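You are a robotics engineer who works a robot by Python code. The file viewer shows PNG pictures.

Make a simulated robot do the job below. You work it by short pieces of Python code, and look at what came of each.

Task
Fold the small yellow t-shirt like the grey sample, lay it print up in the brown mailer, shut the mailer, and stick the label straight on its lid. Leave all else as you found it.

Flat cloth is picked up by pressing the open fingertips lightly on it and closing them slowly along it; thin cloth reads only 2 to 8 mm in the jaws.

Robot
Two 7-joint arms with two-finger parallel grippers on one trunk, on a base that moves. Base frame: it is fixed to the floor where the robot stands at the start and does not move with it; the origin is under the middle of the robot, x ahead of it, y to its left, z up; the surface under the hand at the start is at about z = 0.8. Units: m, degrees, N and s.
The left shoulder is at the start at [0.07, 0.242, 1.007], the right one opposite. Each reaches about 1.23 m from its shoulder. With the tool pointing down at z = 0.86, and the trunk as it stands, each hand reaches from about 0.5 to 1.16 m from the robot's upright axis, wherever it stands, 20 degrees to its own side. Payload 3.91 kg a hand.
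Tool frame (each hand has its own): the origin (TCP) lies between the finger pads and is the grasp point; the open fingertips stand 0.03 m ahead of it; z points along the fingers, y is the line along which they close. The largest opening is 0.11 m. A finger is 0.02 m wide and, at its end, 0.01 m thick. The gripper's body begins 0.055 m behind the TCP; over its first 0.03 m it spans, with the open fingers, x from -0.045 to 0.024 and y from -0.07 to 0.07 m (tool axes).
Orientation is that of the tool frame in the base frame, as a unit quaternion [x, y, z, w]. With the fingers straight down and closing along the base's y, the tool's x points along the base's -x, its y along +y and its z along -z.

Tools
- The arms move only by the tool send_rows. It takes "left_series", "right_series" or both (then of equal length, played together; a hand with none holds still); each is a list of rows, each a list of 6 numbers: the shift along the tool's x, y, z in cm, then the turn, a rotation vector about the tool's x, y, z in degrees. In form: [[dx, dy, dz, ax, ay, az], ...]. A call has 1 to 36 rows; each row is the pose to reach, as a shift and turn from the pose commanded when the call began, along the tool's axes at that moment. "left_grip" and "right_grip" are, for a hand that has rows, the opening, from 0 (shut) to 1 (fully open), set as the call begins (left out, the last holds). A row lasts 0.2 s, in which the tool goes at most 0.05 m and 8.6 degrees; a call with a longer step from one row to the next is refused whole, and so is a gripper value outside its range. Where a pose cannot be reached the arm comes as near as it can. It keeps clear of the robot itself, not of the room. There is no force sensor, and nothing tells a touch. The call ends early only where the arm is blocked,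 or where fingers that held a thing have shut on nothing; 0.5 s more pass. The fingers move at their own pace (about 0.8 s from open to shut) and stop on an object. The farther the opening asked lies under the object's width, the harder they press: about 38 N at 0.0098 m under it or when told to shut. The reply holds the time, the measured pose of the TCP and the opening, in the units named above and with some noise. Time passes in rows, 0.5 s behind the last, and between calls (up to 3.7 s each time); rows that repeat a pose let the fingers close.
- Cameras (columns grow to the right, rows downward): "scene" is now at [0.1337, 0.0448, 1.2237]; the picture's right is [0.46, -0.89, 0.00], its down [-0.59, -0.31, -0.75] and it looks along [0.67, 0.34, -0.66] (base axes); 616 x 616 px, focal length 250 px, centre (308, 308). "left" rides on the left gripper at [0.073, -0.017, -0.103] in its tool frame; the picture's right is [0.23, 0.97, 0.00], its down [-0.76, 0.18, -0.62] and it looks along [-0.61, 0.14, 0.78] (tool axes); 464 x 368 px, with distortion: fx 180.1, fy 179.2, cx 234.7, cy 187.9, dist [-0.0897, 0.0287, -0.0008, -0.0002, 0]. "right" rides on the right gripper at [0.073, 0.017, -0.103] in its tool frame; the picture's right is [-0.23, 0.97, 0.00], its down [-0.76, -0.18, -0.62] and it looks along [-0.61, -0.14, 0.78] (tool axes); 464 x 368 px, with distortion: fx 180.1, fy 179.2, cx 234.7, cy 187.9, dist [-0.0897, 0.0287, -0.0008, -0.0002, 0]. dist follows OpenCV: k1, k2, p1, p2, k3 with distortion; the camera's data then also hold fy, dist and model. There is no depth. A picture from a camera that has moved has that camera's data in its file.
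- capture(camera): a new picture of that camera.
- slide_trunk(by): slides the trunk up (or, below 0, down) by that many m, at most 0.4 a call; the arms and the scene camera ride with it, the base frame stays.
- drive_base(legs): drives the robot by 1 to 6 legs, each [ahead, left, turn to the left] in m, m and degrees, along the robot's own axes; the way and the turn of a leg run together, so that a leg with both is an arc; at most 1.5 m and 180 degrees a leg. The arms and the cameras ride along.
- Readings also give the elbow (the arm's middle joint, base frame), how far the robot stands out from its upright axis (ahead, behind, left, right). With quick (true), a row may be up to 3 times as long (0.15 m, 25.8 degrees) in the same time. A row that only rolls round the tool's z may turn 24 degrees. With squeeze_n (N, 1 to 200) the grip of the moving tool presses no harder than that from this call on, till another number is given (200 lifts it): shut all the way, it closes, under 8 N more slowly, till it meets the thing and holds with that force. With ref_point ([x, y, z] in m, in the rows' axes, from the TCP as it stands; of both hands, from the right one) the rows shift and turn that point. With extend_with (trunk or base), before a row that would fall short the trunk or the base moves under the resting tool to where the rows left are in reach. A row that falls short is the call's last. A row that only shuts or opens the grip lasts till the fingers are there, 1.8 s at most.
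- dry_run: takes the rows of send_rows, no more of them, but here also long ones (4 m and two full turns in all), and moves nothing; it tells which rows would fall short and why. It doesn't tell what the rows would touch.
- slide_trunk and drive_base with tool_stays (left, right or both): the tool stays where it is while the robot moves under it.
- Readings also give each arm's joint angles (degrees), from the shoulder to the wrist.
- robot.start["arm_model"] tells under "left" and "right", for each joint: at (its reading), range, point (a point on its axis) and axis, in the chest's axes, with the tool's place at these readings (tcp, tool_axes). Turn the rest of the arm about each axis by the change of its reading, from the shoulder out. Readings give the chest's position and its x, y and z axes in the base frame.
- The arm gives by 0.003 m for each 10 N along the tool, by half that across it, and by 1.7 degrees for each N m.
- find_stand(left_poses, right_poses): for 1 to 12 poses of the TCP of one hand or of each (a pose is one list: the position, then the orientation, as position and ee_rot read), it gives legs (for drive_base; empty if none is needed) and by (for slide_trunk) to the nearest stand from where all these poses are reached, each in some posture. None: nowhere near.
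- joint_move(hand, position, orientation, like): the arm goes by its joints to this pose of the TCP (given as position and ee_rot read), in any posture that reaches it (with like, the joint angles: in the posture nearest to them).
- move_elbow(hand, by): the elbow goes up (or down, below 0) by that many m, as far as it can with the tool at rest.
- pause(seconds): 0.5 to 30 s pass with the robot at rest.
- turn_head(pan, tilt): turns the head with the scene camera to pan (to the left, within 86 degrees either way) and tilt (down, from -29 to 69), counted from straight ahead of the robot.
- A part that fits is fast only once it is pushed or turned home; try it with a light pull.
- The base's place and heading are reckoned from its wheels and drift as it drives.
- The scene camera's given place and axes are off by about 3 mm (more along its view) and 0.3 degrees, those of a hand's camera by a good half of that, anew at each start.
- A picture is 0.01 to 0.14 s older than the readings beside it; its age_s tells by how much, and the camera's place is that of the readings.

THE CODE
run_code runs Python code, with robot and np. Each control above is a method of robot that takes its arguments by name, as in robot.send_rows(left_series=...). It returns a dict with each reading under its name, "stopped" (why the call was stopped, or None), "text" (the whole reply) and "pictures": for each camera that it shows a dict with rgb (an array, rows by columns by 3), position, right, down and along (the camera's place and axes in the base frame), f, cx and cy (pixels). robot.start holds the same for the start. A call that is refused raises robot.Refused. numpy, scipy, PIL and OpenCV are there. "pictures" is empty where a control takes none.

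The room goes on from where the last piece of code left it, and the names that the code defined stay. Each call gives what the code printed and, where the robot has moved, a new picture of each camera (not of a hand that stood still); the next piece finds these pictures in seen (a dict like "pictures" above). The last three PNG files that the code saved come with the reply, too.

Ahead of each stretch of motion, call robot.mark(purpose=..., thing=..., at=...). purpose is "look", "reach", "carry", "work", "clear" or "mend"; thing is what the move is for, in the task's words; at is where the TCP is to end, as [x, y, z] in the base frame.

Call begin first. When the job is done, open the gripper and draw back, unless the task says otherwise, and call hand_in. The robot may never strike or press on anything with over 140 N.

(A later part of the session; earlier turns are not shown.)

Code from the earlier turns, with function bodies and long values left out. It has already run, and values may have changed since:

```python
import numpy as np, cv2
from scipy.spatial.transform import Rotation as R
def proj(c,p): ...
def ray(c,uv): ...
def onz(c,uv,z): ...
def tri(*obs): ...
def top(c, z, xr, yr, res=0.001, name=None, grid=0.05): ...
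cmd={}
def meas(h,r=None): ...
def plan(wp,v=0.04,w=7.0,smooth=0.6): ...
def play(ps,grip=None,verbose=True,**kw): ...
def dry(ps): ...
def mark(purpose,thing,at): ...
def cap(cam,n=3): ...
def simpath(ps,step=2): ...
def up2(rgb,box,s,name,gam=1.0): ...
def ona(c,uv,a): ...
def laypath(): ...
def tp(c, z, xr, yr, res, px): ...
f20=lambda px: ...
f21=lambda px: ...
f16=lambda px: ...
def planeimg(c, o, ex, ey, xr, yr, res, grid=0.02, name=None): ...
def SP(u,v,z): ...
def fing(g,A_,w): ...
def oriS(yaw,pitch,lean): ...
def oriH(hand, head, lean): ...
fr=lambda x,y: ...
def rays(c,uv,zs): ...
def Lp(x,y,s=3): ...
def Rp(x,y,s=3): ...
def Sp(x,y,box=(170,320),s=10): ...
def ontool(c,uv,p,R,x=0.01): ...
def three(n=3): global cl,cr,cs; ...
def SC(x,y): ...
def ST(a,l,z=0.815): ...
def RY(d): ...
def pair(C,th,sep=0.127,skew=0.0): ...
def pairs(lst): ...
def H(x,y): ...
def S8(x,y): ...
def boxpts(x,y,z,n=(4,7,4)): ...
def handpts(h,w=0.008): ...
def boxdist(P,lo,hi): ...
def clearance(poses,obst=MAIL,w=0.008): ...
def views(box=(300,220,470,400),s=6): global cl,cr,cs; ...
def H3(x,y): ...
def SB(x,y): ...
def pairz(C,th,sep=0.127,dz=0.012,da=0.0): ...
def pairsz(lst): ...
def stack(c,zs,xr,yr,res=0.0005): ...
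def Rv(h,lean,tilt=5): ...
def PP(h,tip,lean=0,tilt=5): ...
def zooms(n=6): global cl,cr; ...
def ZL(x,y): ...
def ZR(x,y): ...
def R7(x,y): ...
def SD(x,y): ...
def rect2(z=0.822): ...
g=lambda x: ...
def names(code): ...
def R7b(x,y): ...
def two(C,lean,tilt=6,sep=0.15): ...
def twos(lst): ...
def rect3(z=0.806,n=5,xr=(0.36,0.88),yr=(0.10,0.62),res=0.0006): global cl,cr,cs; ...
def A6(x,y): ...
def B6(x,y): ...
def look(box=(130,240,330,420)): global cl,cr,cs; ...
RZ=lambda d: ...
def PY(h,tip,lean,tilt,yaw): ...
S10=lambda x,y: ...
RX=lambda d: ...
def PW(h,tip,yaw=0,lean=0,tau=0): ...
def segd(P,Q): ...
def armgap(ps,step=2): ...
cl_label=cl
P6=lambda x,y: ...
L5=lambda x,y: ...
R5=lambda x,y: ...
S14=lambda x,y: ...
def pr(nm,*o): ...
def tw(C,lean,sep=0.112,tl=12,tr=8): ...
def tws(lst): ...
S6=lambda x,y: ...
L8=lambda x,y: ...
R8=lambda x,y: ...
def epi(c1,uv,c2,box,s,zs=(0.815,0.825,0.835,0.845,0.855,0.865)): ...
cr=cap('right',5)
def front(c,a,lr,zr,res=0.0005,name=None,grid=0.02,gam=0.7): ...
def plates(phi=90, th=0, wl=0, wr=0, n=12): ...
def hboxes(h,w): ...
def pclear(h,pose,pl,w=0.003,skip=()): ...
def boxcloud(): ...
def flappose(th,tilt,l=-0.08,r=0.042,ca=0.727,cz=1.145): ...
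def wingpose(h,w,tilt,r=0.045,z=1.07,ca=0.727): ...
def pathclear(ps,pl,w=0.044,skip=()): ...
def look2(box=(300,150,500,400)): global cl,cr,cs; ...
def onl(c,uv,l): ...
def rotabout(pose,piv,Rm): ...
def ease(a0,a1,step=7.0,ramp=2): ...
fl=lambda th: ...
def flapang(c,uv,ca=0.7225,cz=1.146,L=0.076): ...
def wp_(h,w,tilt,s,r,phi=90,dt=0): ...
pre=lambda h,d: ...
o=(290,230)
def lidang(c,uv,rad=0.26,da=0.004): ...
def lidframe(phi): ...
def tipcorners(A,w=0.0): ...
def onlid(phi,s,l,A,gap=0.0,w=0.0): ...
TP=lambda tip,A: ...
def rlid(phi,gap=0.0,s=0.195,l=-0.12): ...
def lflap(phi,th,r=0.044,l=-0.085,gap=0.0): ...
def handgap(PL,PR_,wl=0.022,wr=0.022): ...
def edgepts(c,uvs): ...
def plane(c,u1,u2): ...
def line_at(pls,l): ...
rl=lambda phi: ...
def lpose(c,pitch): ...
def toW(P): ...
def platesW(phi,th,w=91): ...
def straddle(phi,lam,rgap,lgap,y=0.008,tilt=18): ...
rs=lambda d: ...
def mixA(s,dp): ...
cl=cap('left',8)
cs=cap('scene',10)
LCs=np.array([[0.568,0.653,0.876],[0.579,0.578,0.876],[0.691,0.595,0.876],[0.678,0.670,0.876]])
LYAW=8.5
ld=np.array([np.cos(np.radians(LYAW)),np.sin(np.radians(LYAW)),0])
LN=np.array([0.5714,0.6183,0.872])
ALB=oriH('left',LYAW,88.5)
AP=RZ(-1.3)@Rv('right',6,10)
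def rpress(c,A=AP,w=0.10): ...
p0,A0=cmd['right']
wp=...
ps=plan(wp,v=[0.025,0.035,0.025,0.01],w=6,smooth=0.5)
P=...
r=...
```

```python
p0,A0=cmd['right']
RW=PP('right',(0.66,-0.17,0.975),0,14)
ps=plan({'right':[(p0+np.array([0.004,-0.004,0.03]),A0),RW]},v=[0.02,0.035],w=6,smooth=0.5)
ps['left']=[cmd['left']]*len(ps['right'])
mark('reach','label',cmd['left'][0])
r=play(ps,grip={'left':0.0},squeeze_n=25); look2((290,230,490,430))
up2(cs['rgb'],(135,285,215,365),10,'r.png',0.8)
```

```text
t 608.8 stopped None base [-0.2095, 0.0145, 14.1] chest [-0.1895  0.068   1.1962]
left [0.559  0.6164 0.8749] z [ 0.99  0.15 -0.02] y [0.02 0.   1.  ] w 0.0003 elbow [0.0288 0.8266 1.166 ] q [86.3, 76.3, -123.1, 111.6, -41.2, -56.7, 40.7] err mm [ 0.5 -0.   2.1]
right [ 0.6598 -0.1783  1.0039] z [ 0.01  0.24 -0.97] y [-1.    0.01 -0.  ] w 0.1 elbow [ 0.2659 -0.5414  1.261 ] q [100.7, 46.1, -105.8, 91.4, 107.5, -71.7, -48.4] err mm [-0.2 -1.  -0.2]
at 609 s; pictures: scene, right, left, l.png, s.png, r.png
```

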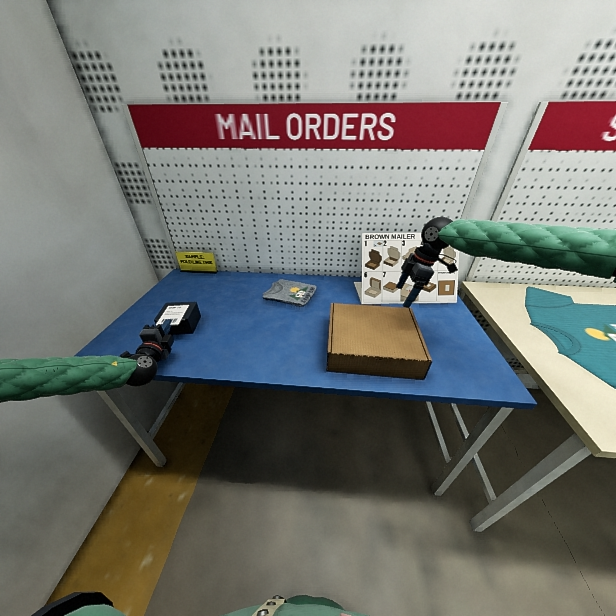

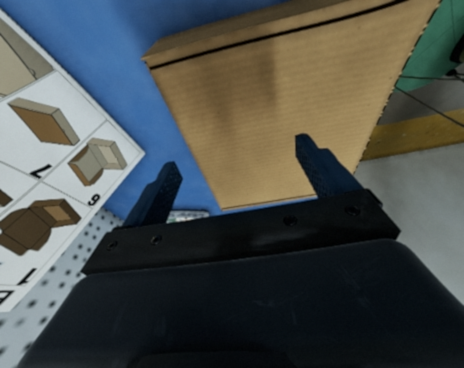

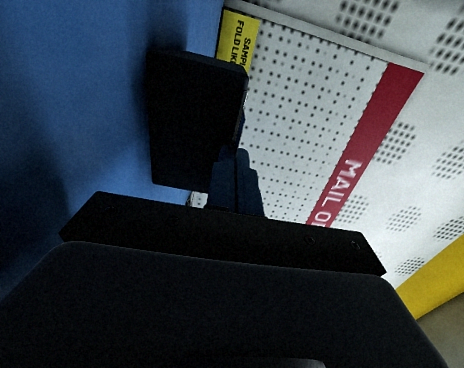

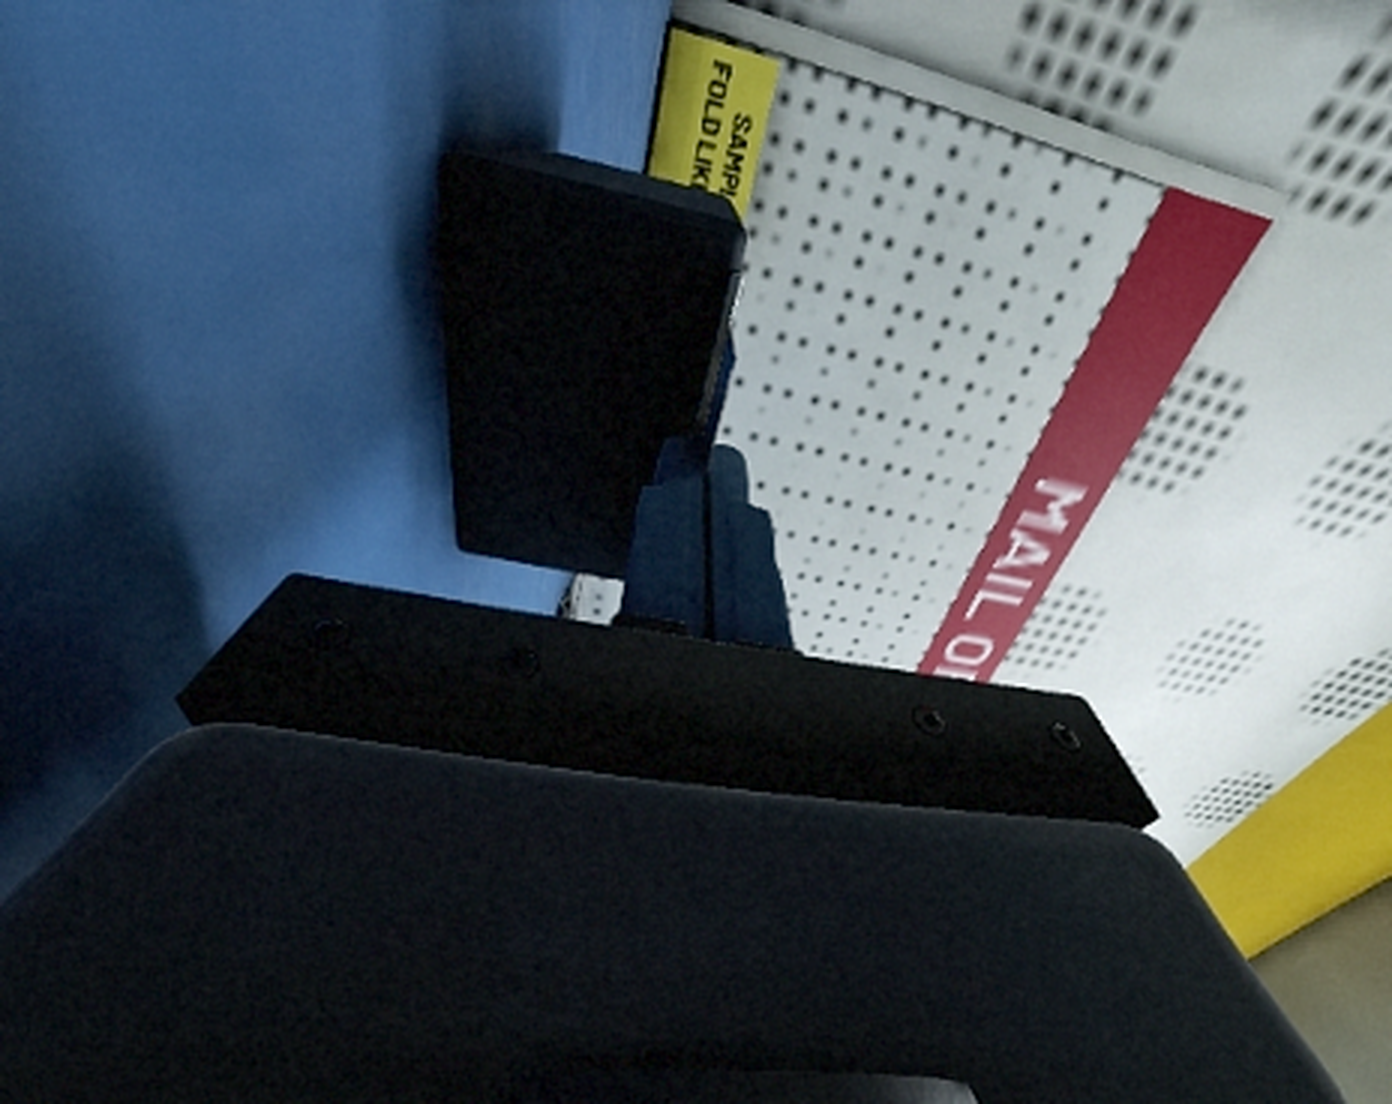

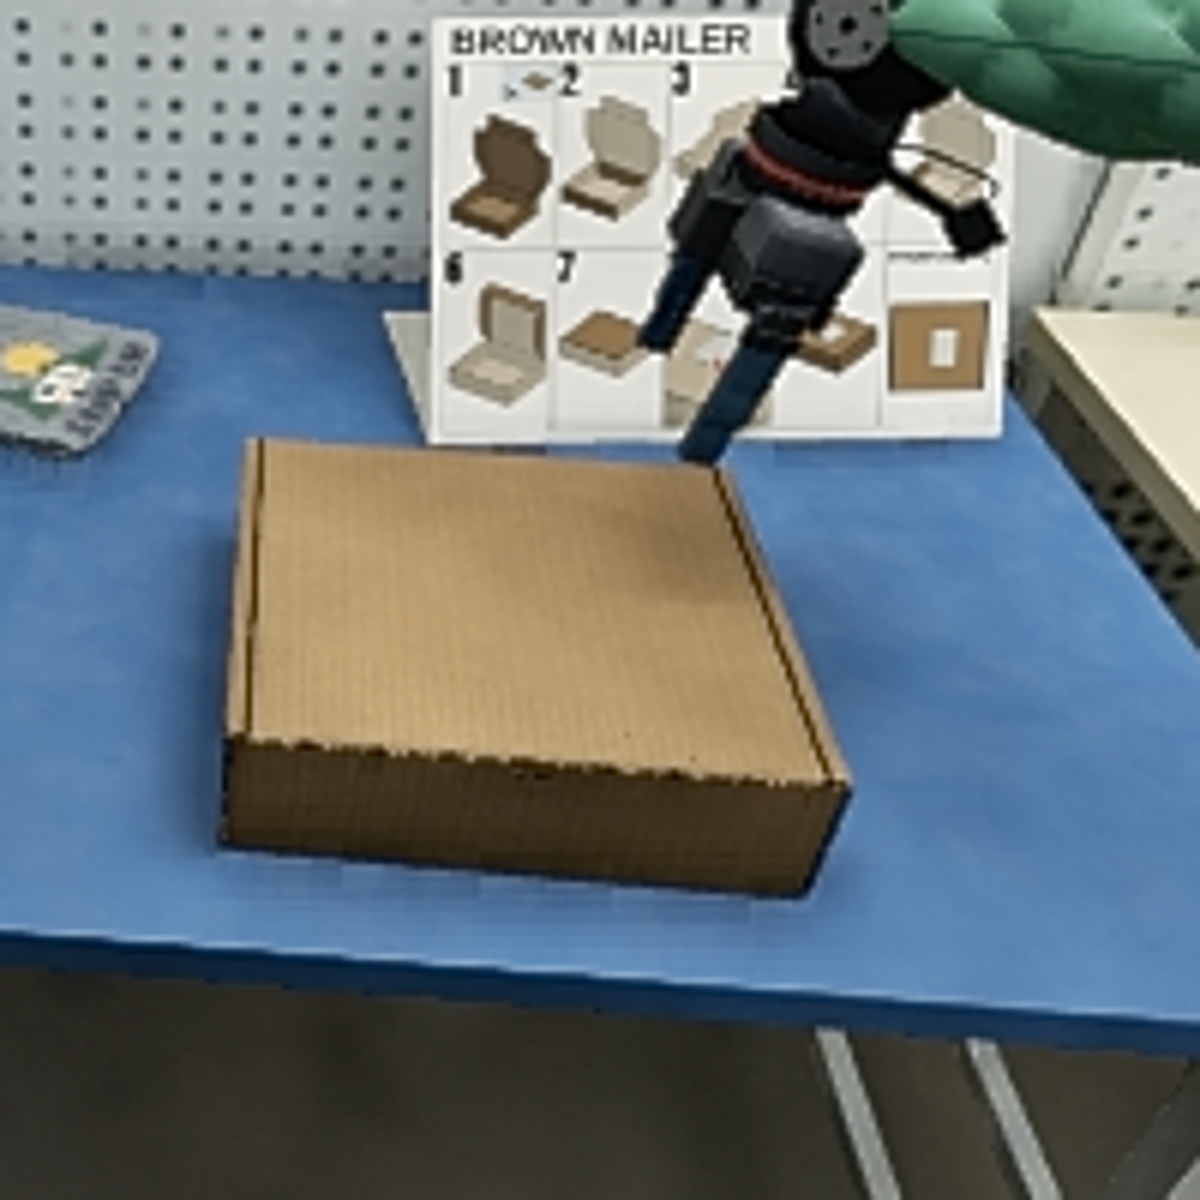

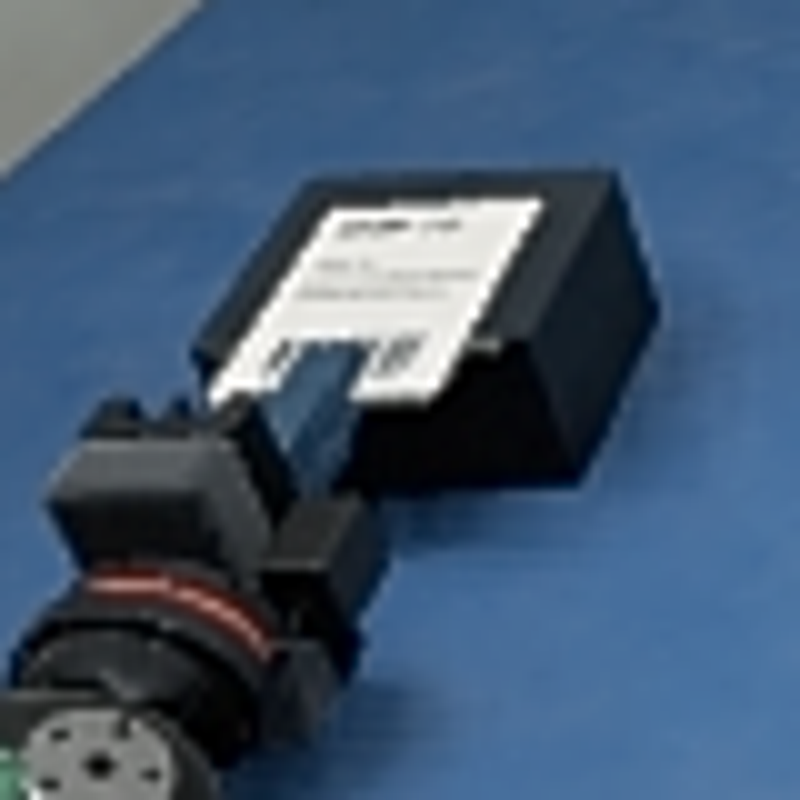

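```python
G0=meas('left'); LF=LN+0.114*ld+np.array([0,0,0.0025]); lax=np.array([-ld[1],ld[0],0])
G0=(cmd['left'][0]+np.array([0,0,0.0022]),cmd['left'][1])
def peel(ang,up): 
    P=rotabout(G0,LF,R.from_rotvec(lax*np.radians(ang)).as_matrix()); return (P[0]+np.array([0,0,up]),P[1])
ps={'left':[peel(a_,u_) for a_,u_ in ((0.5,0.0005),(1.5,0.002),(3,0.005),(4.5,0.009),(6,0.014),(7,0.018))]}
mark('carry','label',(0.54,-0.09,0.915))
r=play(ps); look2((290,230,490,430))
up2(cs['rgb'],(135,285,215,365),10,'r.png',0.8)
```

```text
t 610.4 stopped None base [-0.2095, 0.0145, 14.1] chest [-0.1888  0.0685  1.1962]
left [0.5596 0.6162 0.9085] z [ 0.98  0.15 -0.15] y [0.15 0.02 0.99] w 0.0003 elbow [0.0019 0.8343 1.18  ] q [91.2, 79.5, -121.6, 115.1, -27.7, -48.9, 29.4] err mm [ 0.1 -0.3  0. ]
right [ 0.6599 -0.178   1.004 ] z [ 0.01  0.24 -0.97] y [-1.    0.01 -0.  ] w 0.1 elbow [ 0.2659 -0.5414  1.262 ] q [100.8, 46.1, -105.8, 91.5, 107.4, -71.7, -48.4] err mm [-0.1 -0.8 -0.1]
at 610 s; pictures: scene, left, l.png, s.png, r.png
```

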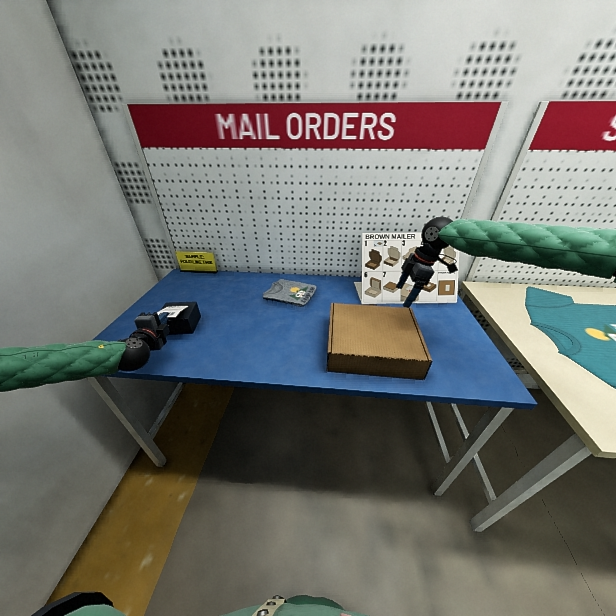

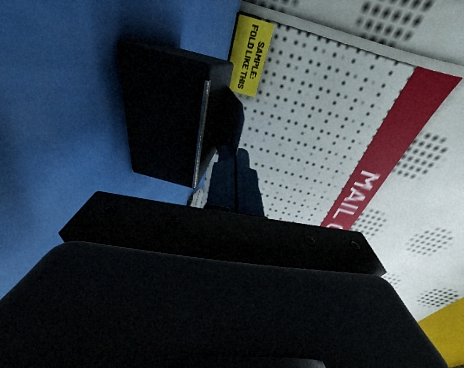

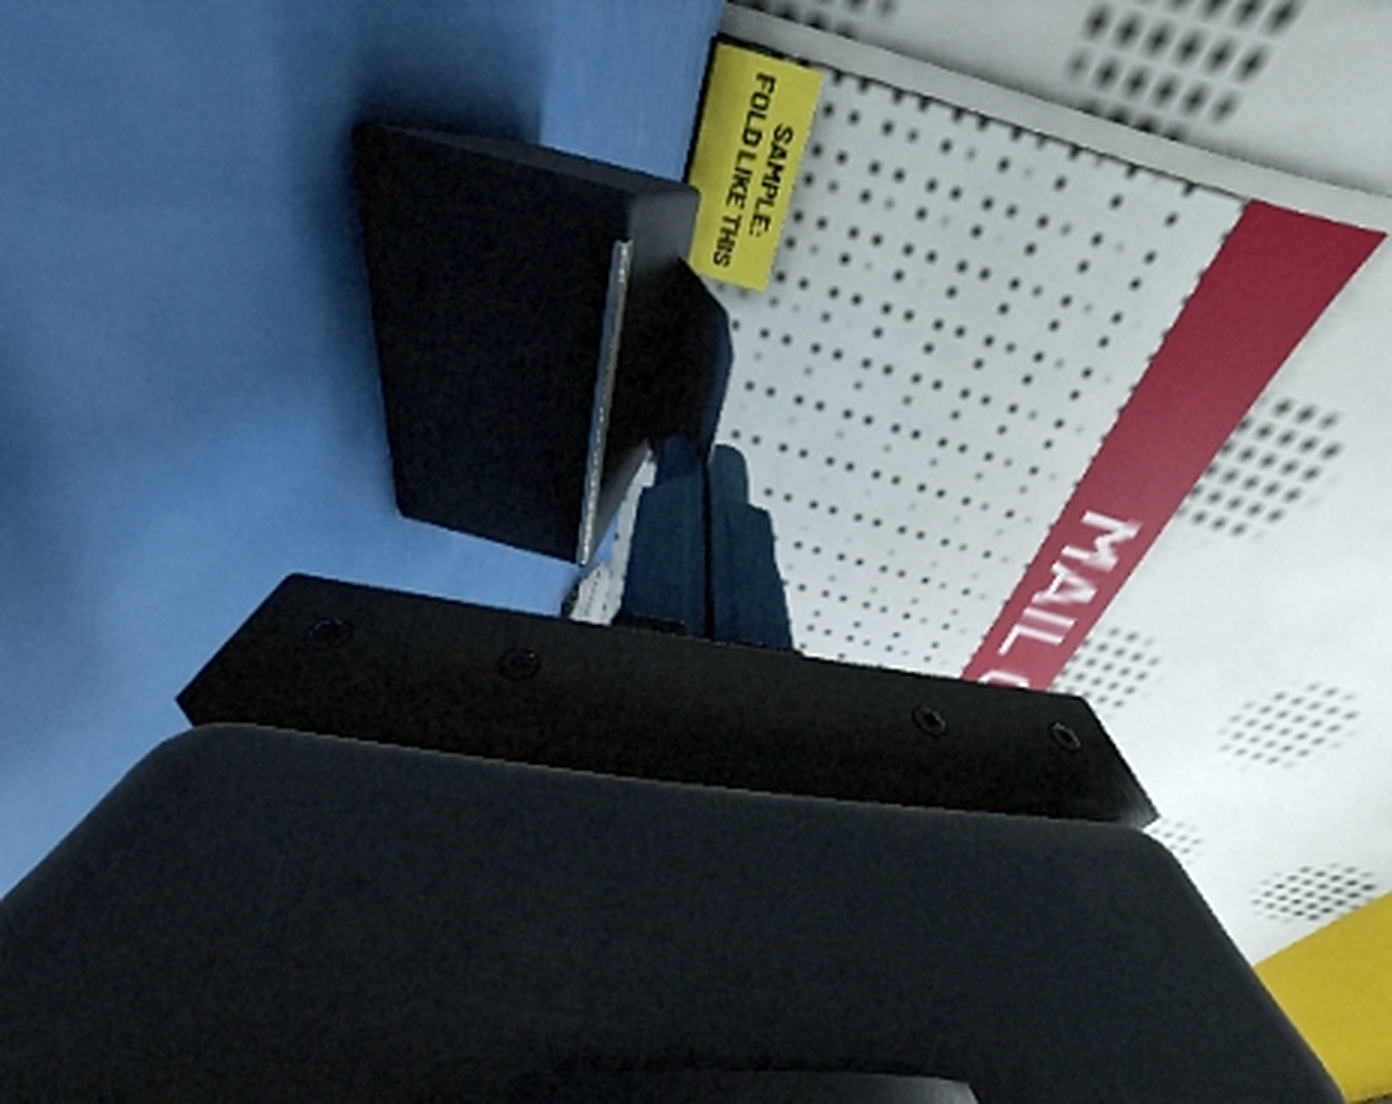

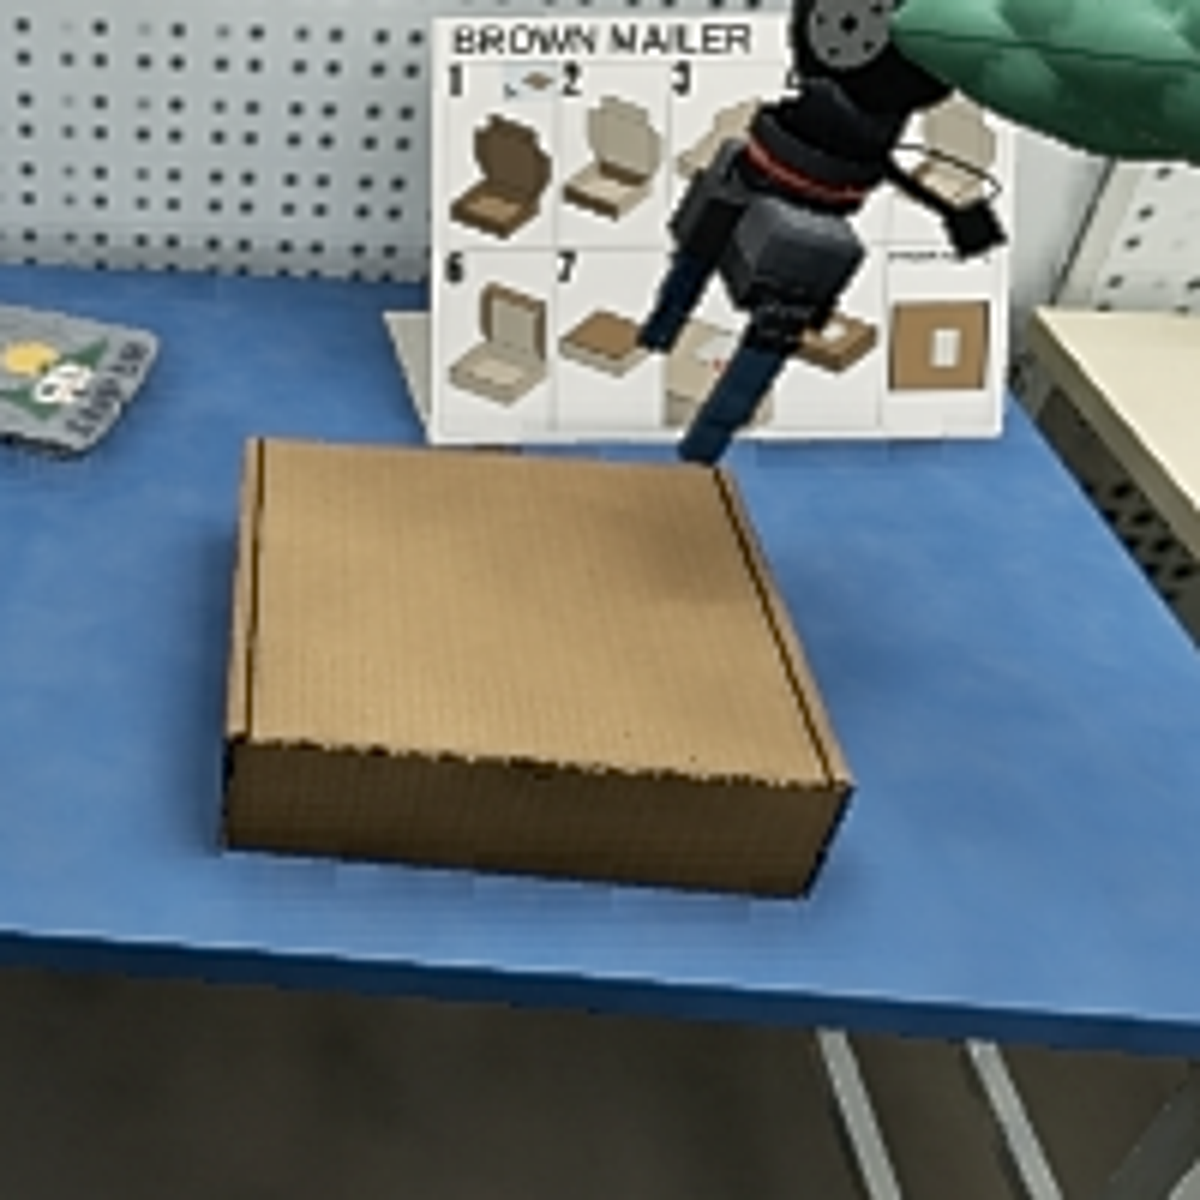

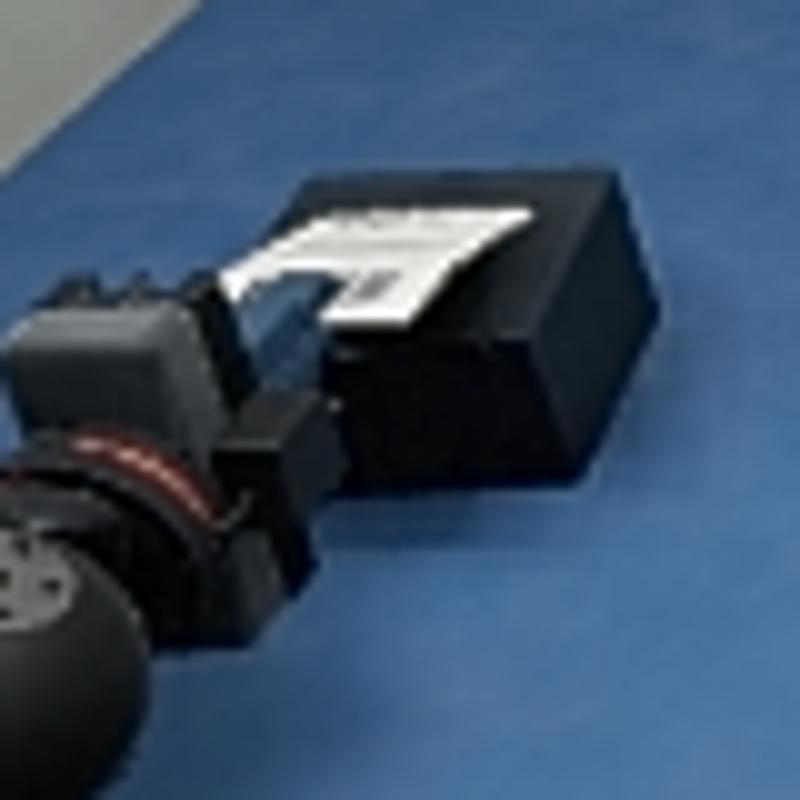

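```python
cs=cap('scene',10)
im=top(cs,0.886,(0.44,0.78),(-0.28,0.10),0.0004,'t.png',0.02)
p0,A0=cmd['left']; tip0=p0+0.03*A0[:,2]
AH=oriH('left',-1.3,80)
wp={'left':[(p0+np.array([-0.004,0,0.03]),A0),TP((0.59,0.59,0.985),oriH('left',8,80)),TP((0.635,0.33,1.005),oriH('left',3,78)),TP((0.60,0.06,1.0),oriH('left',0,79)),TP((0.572,-0.089,0.99),AH)]}
ps=plan(wp,v=[0.018,0.035,0.042,0.04,0.03],w=6,smooth=0.7)
simpath(ps); armgap(ps)
r=dry({'left':ps['left']+[TP((0.572,-0.089,z),oriH('left',-1.3,pt)) for z,pt in ((0.96,78),(0.93,74),(0.915,72))]})
print(handgap(ps['left'][-1],cmd['right'],0.0,0.1))
```

```text
left q [  88.   13. -108.  112.    4.  -96.   18.] elbow [0.41 0.39 1.18] lid clear 0.057 ik err 0.0 lmax 0.83
gap [0.805, 0.795, 0.748, 0.669, 0.586, 0.505, 0.429, 0.354, 0.282, 0.224, 0.18, 0.151, 0.148]
{'left': array([  88.,   13., -108.,  112.,    4.,  -96.,   18.]), 'right': array([ 100.,   45., -106.,   90.,  108.,  -72.,  -49.])}
dry: 27 rows; every row is in reach
(0.068, 'f-', 'f+')
at 610 s; pictures: scene, t.png
```

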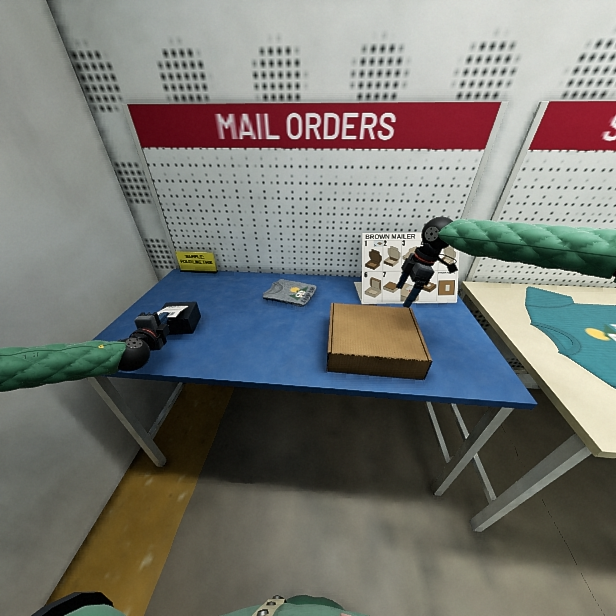

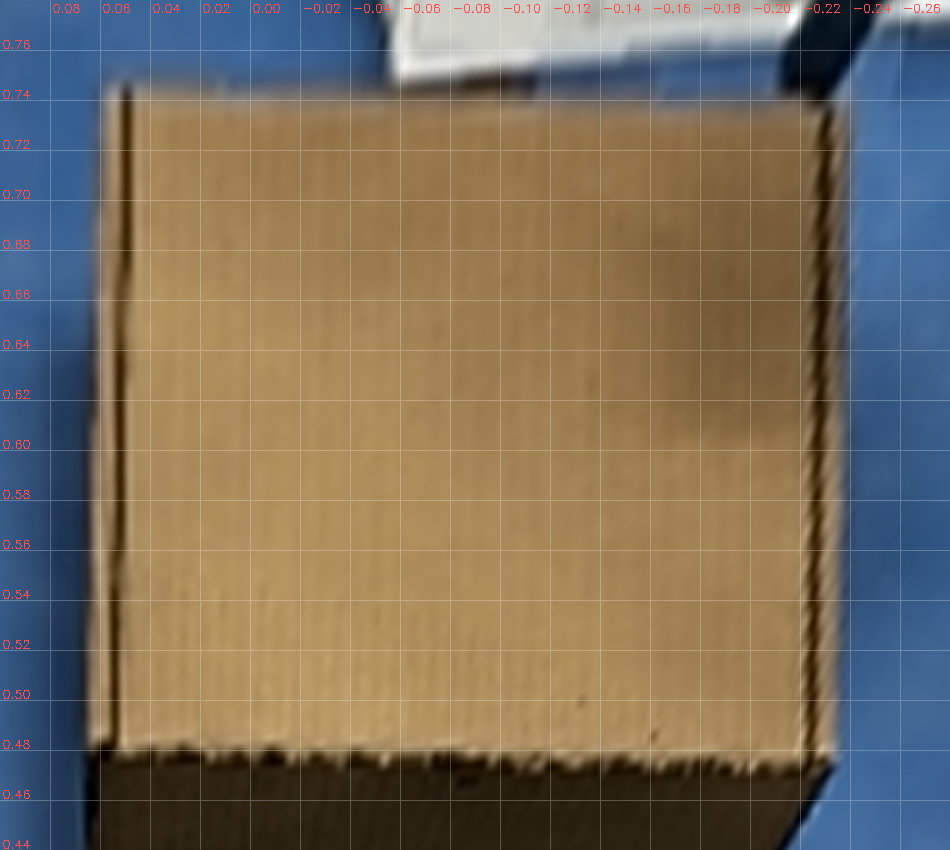

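```python
mark('carry','label',(0.54,-0.089,0.915))
r=play(ps); look2((290,230,490,430))
```

```text
t 616.4 stopped None base [-0.2095, 0.0145, 14.0] chest [-0.1861  0.0632  1.1976]
left [ 0.5422 -0.0878  0.994 ] z [ 0.98 -0.02 -0.18] y [ 0.18 -0.01  0.98] w 0.0003 elbow [0.407  0.3922 1.185 ] q [89.8, 12.7, -108.6, 113.3, 4.4, -97.3, 18.6] err mm [-0.3  0.6 -1.2]
right [ 0.6601 -0.18    1.0038] z [ 0.01  0.25 -0.97] y [-1.    0.01 -0.  ] w 0.1 elbow [ 0.2659 -0.5414  1.267 ] q [101.4, 46.0, -106.5, 91.9, 107.6, -71.3, -48.0] err mm [ 0.1 -2.8 -0.3]
at 616 s; pictures: scene, left, l.png, r.png, s.png
```

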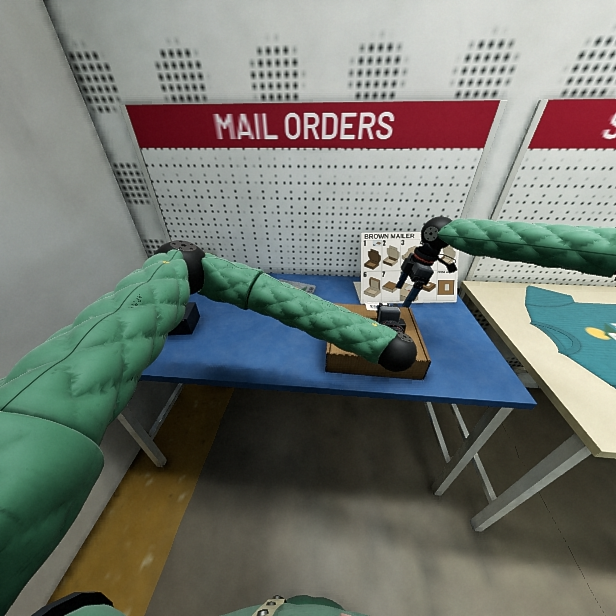

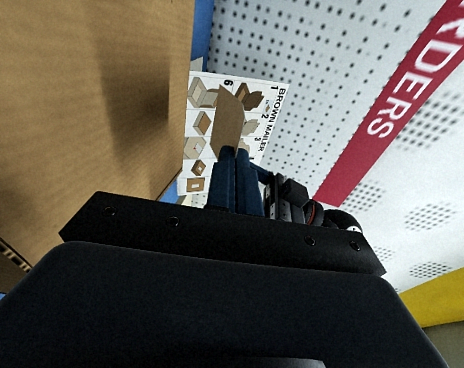

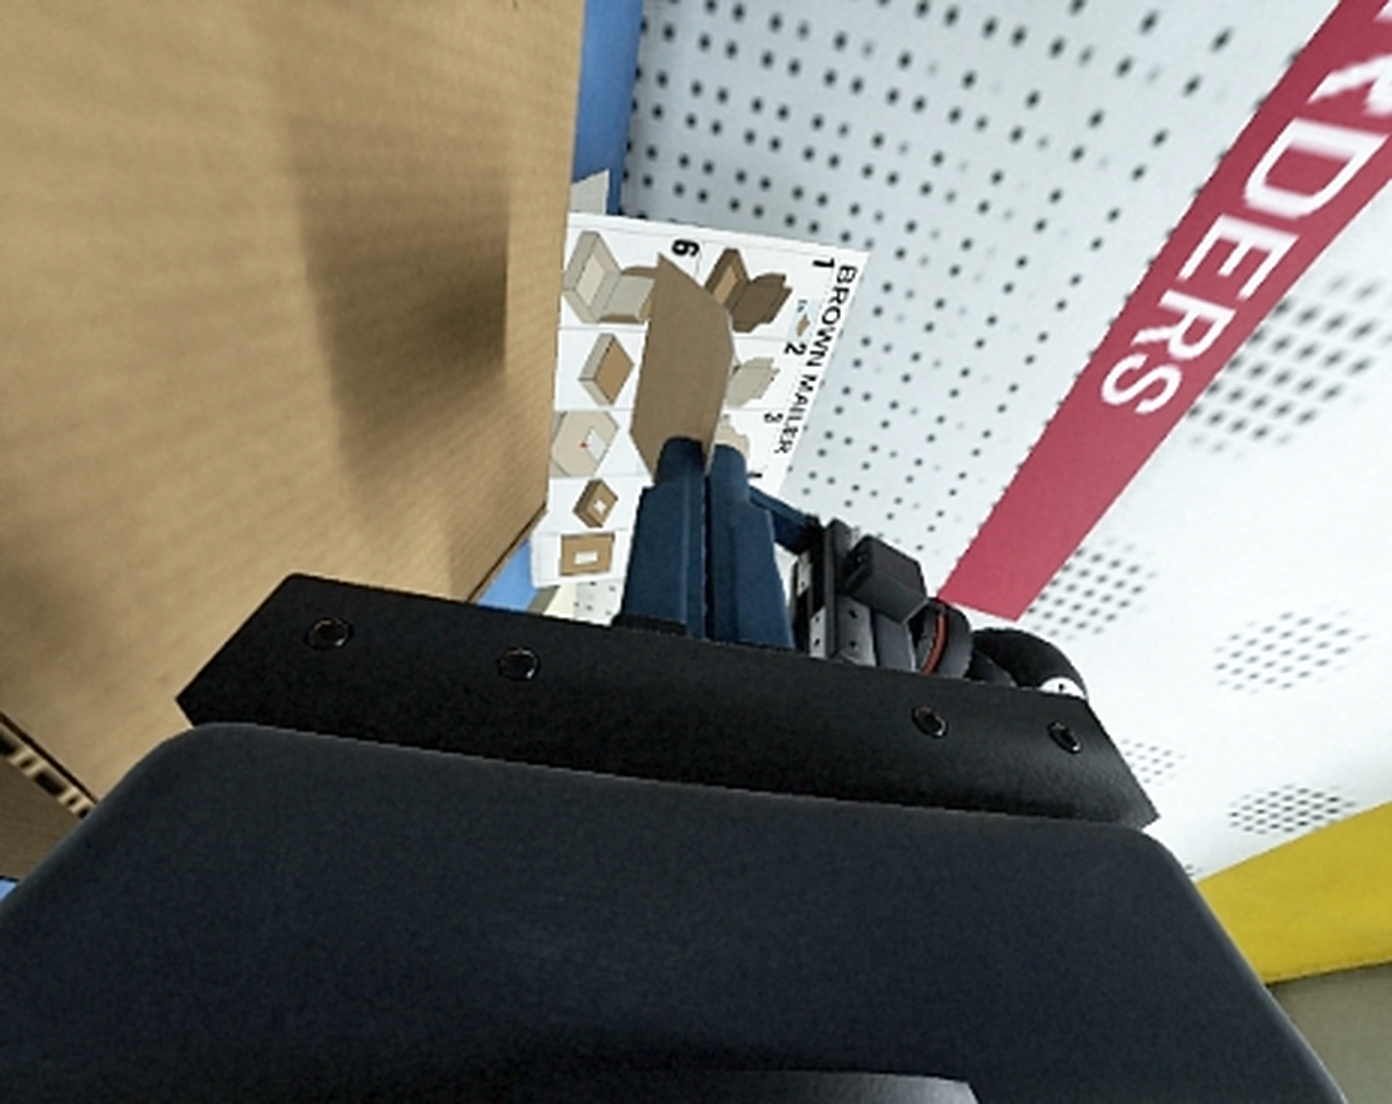

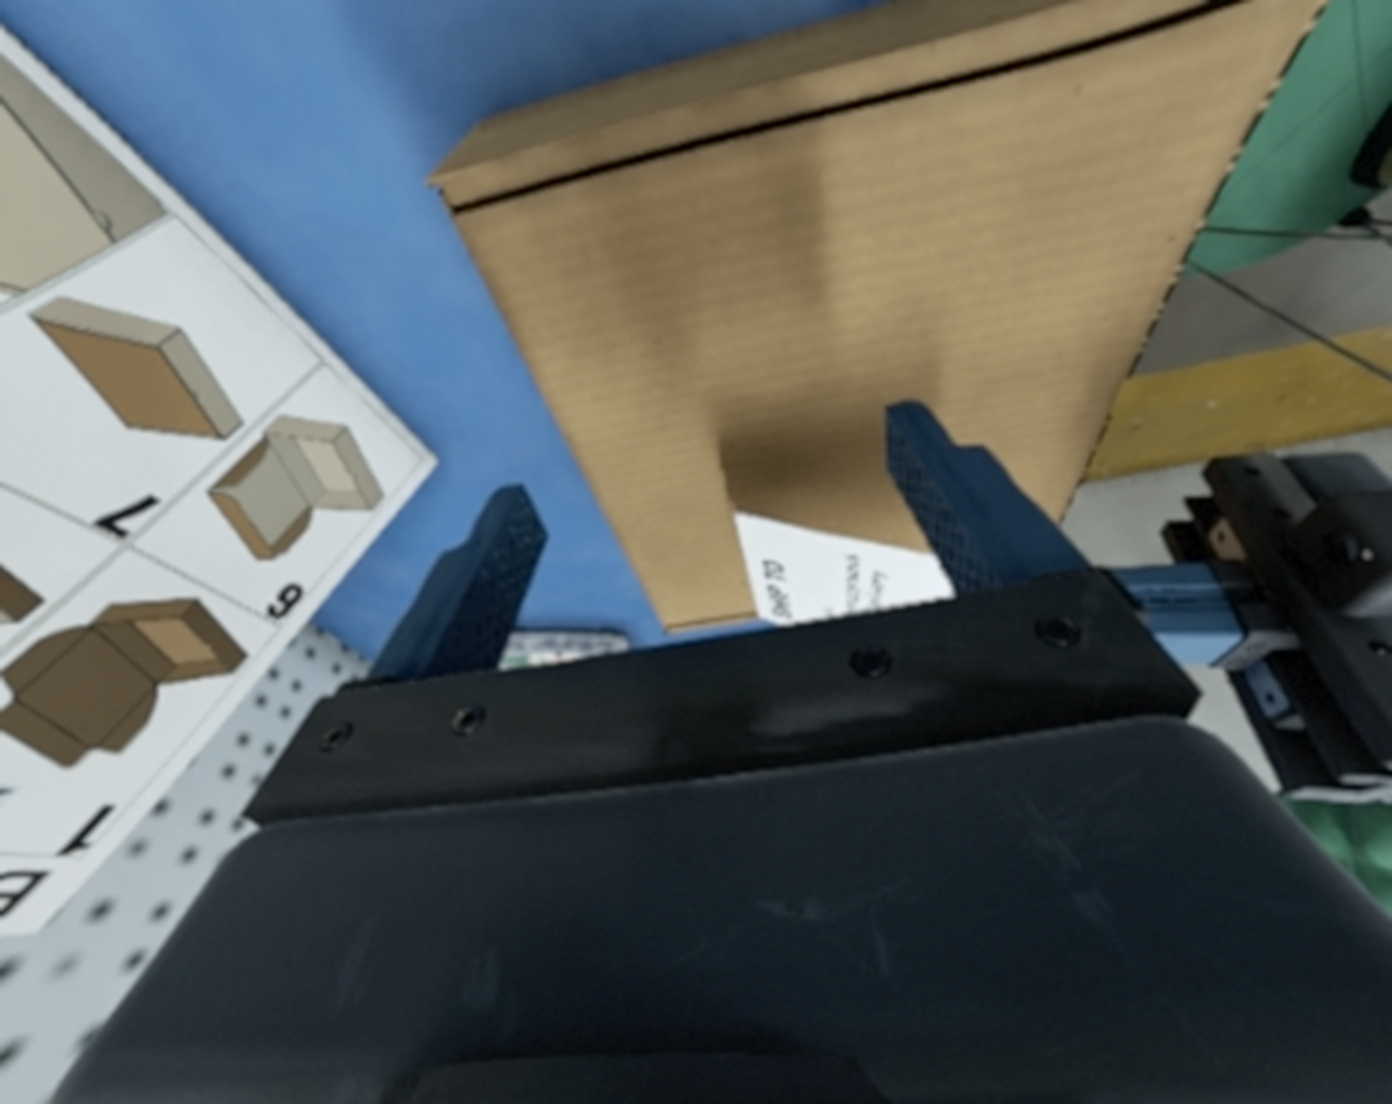

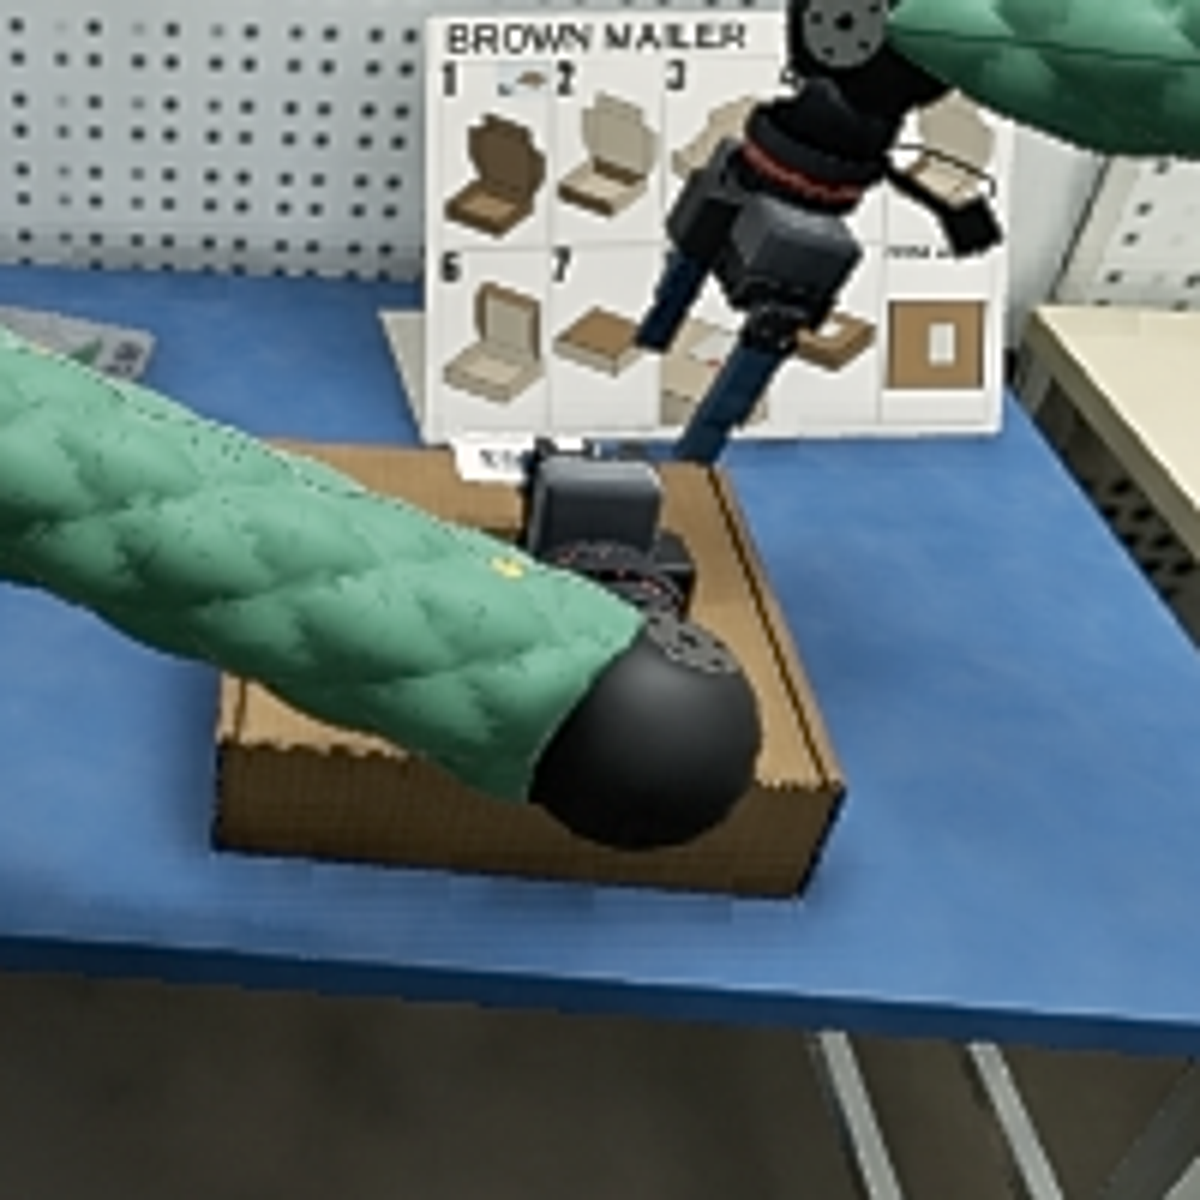

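```python
cl=cap('left',8); cr=cap('right',6)
up2(cl['rgb'],(195,70,265,170),11,'l.png',0.8)
P=meas('left'); toTool=lambda q:(q-P[0])@P[1]
q,e=tri((cl,H3(630,436)),(cr,H3(736,512))); print('far R',np.round(q,4),e,'tool',np.round(toTool(q),4))
def ontoolx(c,uv,x):
    v=ray(c,uv); s=(x-(c['position']-P[0])@P[1][:,0])/(v@P[1][:,0]); return c['position']+s*v
for nm,uv,x in (('farL',(661,253),0.038),('farR',(630,436),-0.038),('j1',(700,283),0.038),('j2',(727,310),0.038),('j3',(733,350),0.038),('nearL',(712,450),0.038)):
    q=ontoolx(cl,H3(*uv),x); print(nm,np.round(q,4),np.round(toTool(q),4))
for uv in ((736,512),(840,538),(935,555)):
    q=ontoolx(cr,H3(*uv),-0.038); print('r edge',np.round(q,4),np.round(toTool(q),4))
print('scene near-left',np.round(toTool(ontoolx(cs,Sp(458,480,o,6),0.038)),4))
print('box by right cam',[np.round(onz(cr,H3(*uv),0.8865),4) for uv in ((455,211),(830,108),(1240,3),(667,629),(1230,180),(1090,480))])
```

```text
far R [ 0.6567 -0.1283  0.948 ] [0.0009726620915329787, 0.0009726620915328644] tool [-0.038  -0.0248  0.1217]
farL [ 0.6585 -0.0523  0.9476] [ 0.038  -0.0254  0.1219]
farR [ 0.6552 -0.1283  0.9476] [-0.038  -0.0255  0.1203]
j1 [ 0.6232 -0.0516  0.9693] [ 0.038  -0.0103  0.0832]
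j2 [ 0.5967 -0.051   0.982 ] [ 0.038  -0.0025  0.0549]
j3 [ 0.5602 -0.0502  0.9886] [ 0.038  -0.0024  0.0179]
nearL [ 0.5085 -0.049   0.9923] [ 0.038  -0.0079 -0.0338]
r edge [ 0.6571 -0.1283  0.9492] [-0.038  -0.0236  0.1218]
r edge [ 0.6226 -0.1276  0.9698] [-0.038  -0.0094  0.0843]
r edge [ 0.5945 -0.127   0.9833] [-0.038  -0.0011  0.0542]
scene near-left [ 0.038  -0.0115  0.0448]
box by right cam [array([ 0.7264, -0.2312,  0.8865]), array([ 0.6036, -0.2286,  0.8865]), array([ 0.4925, -0.2237,  0.8865]), array([0.7347, 0.0463, 0.8865]), array([ 0.4693, -0.1783,  0.8865]), array([ 0.4696, -0.0326,  0.8865])]
at 616 s; pictures: l.png
```

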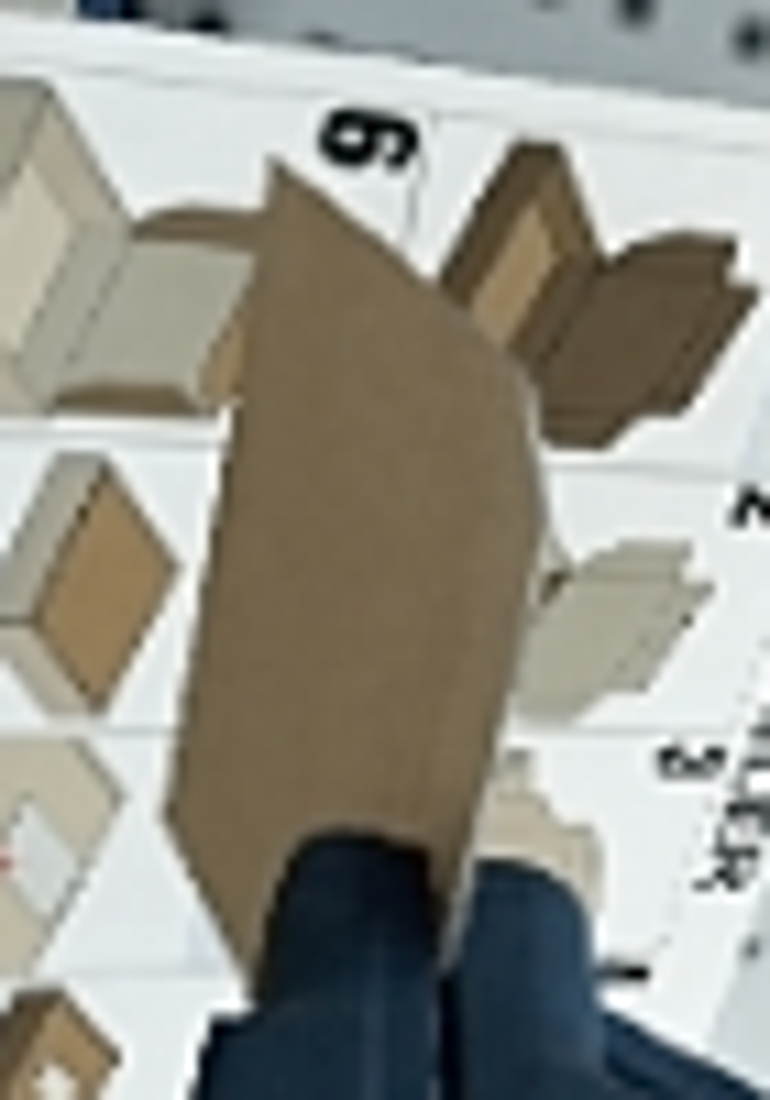

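```python
BO=np.array([0.730,-0.0935,0.886]); BPSI=-1.5
CEN=np.array([0.600,-0.090,0.8865]); ex=RZ(BPSI)@np.array([1.,0,0]); ey=RZ(BPSI)@np.array([0,1.,0])
FE=CEN+0.057*ex
def lay(h,al,dist): return TP(FE-dist*ex+np.array([0,0,h]),oriH('left',BPSI,90-al))
ARP=RZ(BPSI)@Rv('right',0,3)
def dab(x,y,h): return TP(CEN+x*ex+y*ey+np.array([0,0,h]),ARP)
wp={'left':[lay(0.075,17,0.081),lay(0.053,20,0.079),lay(0.04,26,0.0865),lay(0.03,31,0.0900),lay(0.021,36,0.0915)],
    'right':[PP('right',(0.665,-0.165,0.975),0,13),PP('right',(0.668,-0.15,0.97),0,11),PP('right',(0.665,-0.13,0.96),0,8),PP('right',(0.655,-0.108,0.945),0,5),dab(0.04,0,0.04)]}
ps=plan(wp,v=[0.02,0.014,0.012,0.014,0.018],w=4,smooth=0.5)
pl=platesW(0,90)
for a_,b_ in zip(ps['left'],ps['right']):
    c_=pclear('left',a_,pl,0.0); print(np.round(a_[0]+0.03*a_[1][:,2],3),c_['lid'],c_['box'],handgap(a_,b_,0.0,0.02))
full={'left':ps['left']+[ps['left'][-1]]*2,'right':ps['right']+[dab(0.034,0,0.01),dab(0.034,0,-0.002)]}
print(handgap(full['left'][-1],full['right'][-1],0.0,0.02)); r=dry(full)
```

```text
[ 0.573 -0.089  0.985] (0.047, 'body') (0.048, 'body') (0.087, 'g+', 'body')
[ 0.575 -0.089  0.971] (0.039, 'body') (0.04, 'body') (0.085, 'body', 'body')
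[ 0.576 -0.089  0.956] (0.029, 'body') (0.031, 'body') (0.082, 'body', 'body')
[ 0.577 -0.089  0.943] (0.02, 'body') (0.022, 'body') (0.081, 'body', 'body')
[ 0.575 -0.089  0.934] (0.016, 'body') (0.017, 'body') (0.078, 'body', 'body')
[ 0.572 -0.089  0.928] (0.016, 'body') (0.016, 'body') (0.074, 'body', 'body')
[ 0.569 -0.089  0.923] (0.017, 'body') (0.017, 'body') (0.068, 'body', 'body')
[ 0.568 -0.089  0.919] (0.019, 'body') (0.018, 'body') (0.059, 'body', 'body')
[ 0.567 -0.089  0.914] (0.019, 'f-') (0.019, 'body') (0.048, 'body', 'body')
[ 0.566 -0.089  0.909] (0.015, 'f-') (0.019, 'body') (0.036, 'body', 'body')
[ 0.566 -0.089  0.908] (0.013, 'f-') (0.02, 'body') (0.032, 'body', 'body')
(0.029, 'body', 'body')
dry: 13 rows; every row is in reach
at 616 s; pictures: scene
```

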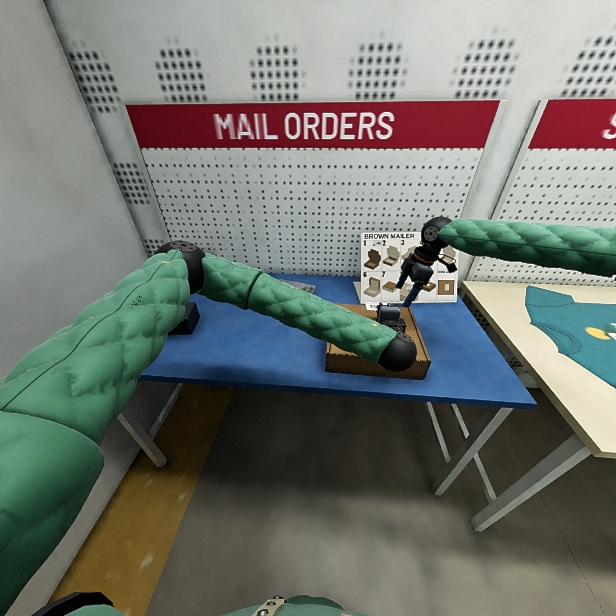

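```python
mark('carry','label',ps['left'][-1][0])
r=play(ps,grip={'right':0.18}); look2((290,230,490,430))
top(cr,0.8868,(0.50,0.72),(-0.20,0.03),0.0003,'l.png',0.02)
up2(cl['rgb'],(150,40,290,190),7,'t.png',0.8)
```

```text
t 619.9 stopped None base [-0.2095, 0.0146, 14.1] chest [-0.1858  0.0641  1.1968]
left [ 0.5407 -0.0878  0.9238] z [ 0.81 -0.02 -0.59] y [ 0.59 -0.01  0.81] w 0.0003 elbow [0.4016 0.408  1.146 ] q [85.3, 14.4, -102.6, 110.3, 26.5, -88.0, 12.7] err mm [-0.5  0.6 -1.3]
right [ 0.6401 -0.0936  0.9572] z [ 0.    0.06 -1.  ] y [-1.    0.02  0.  ] w 0.0191 elbow [ 0.3156 -0.4744  1.278 ] q [102.0, 37.1, -111.4, 94.5, 100.0, -72.4, -34.6] err mm [ 0.1 -1.   0.7]
at 620 s; pictures: scene, right, left, s.png, l.png, t.png
```

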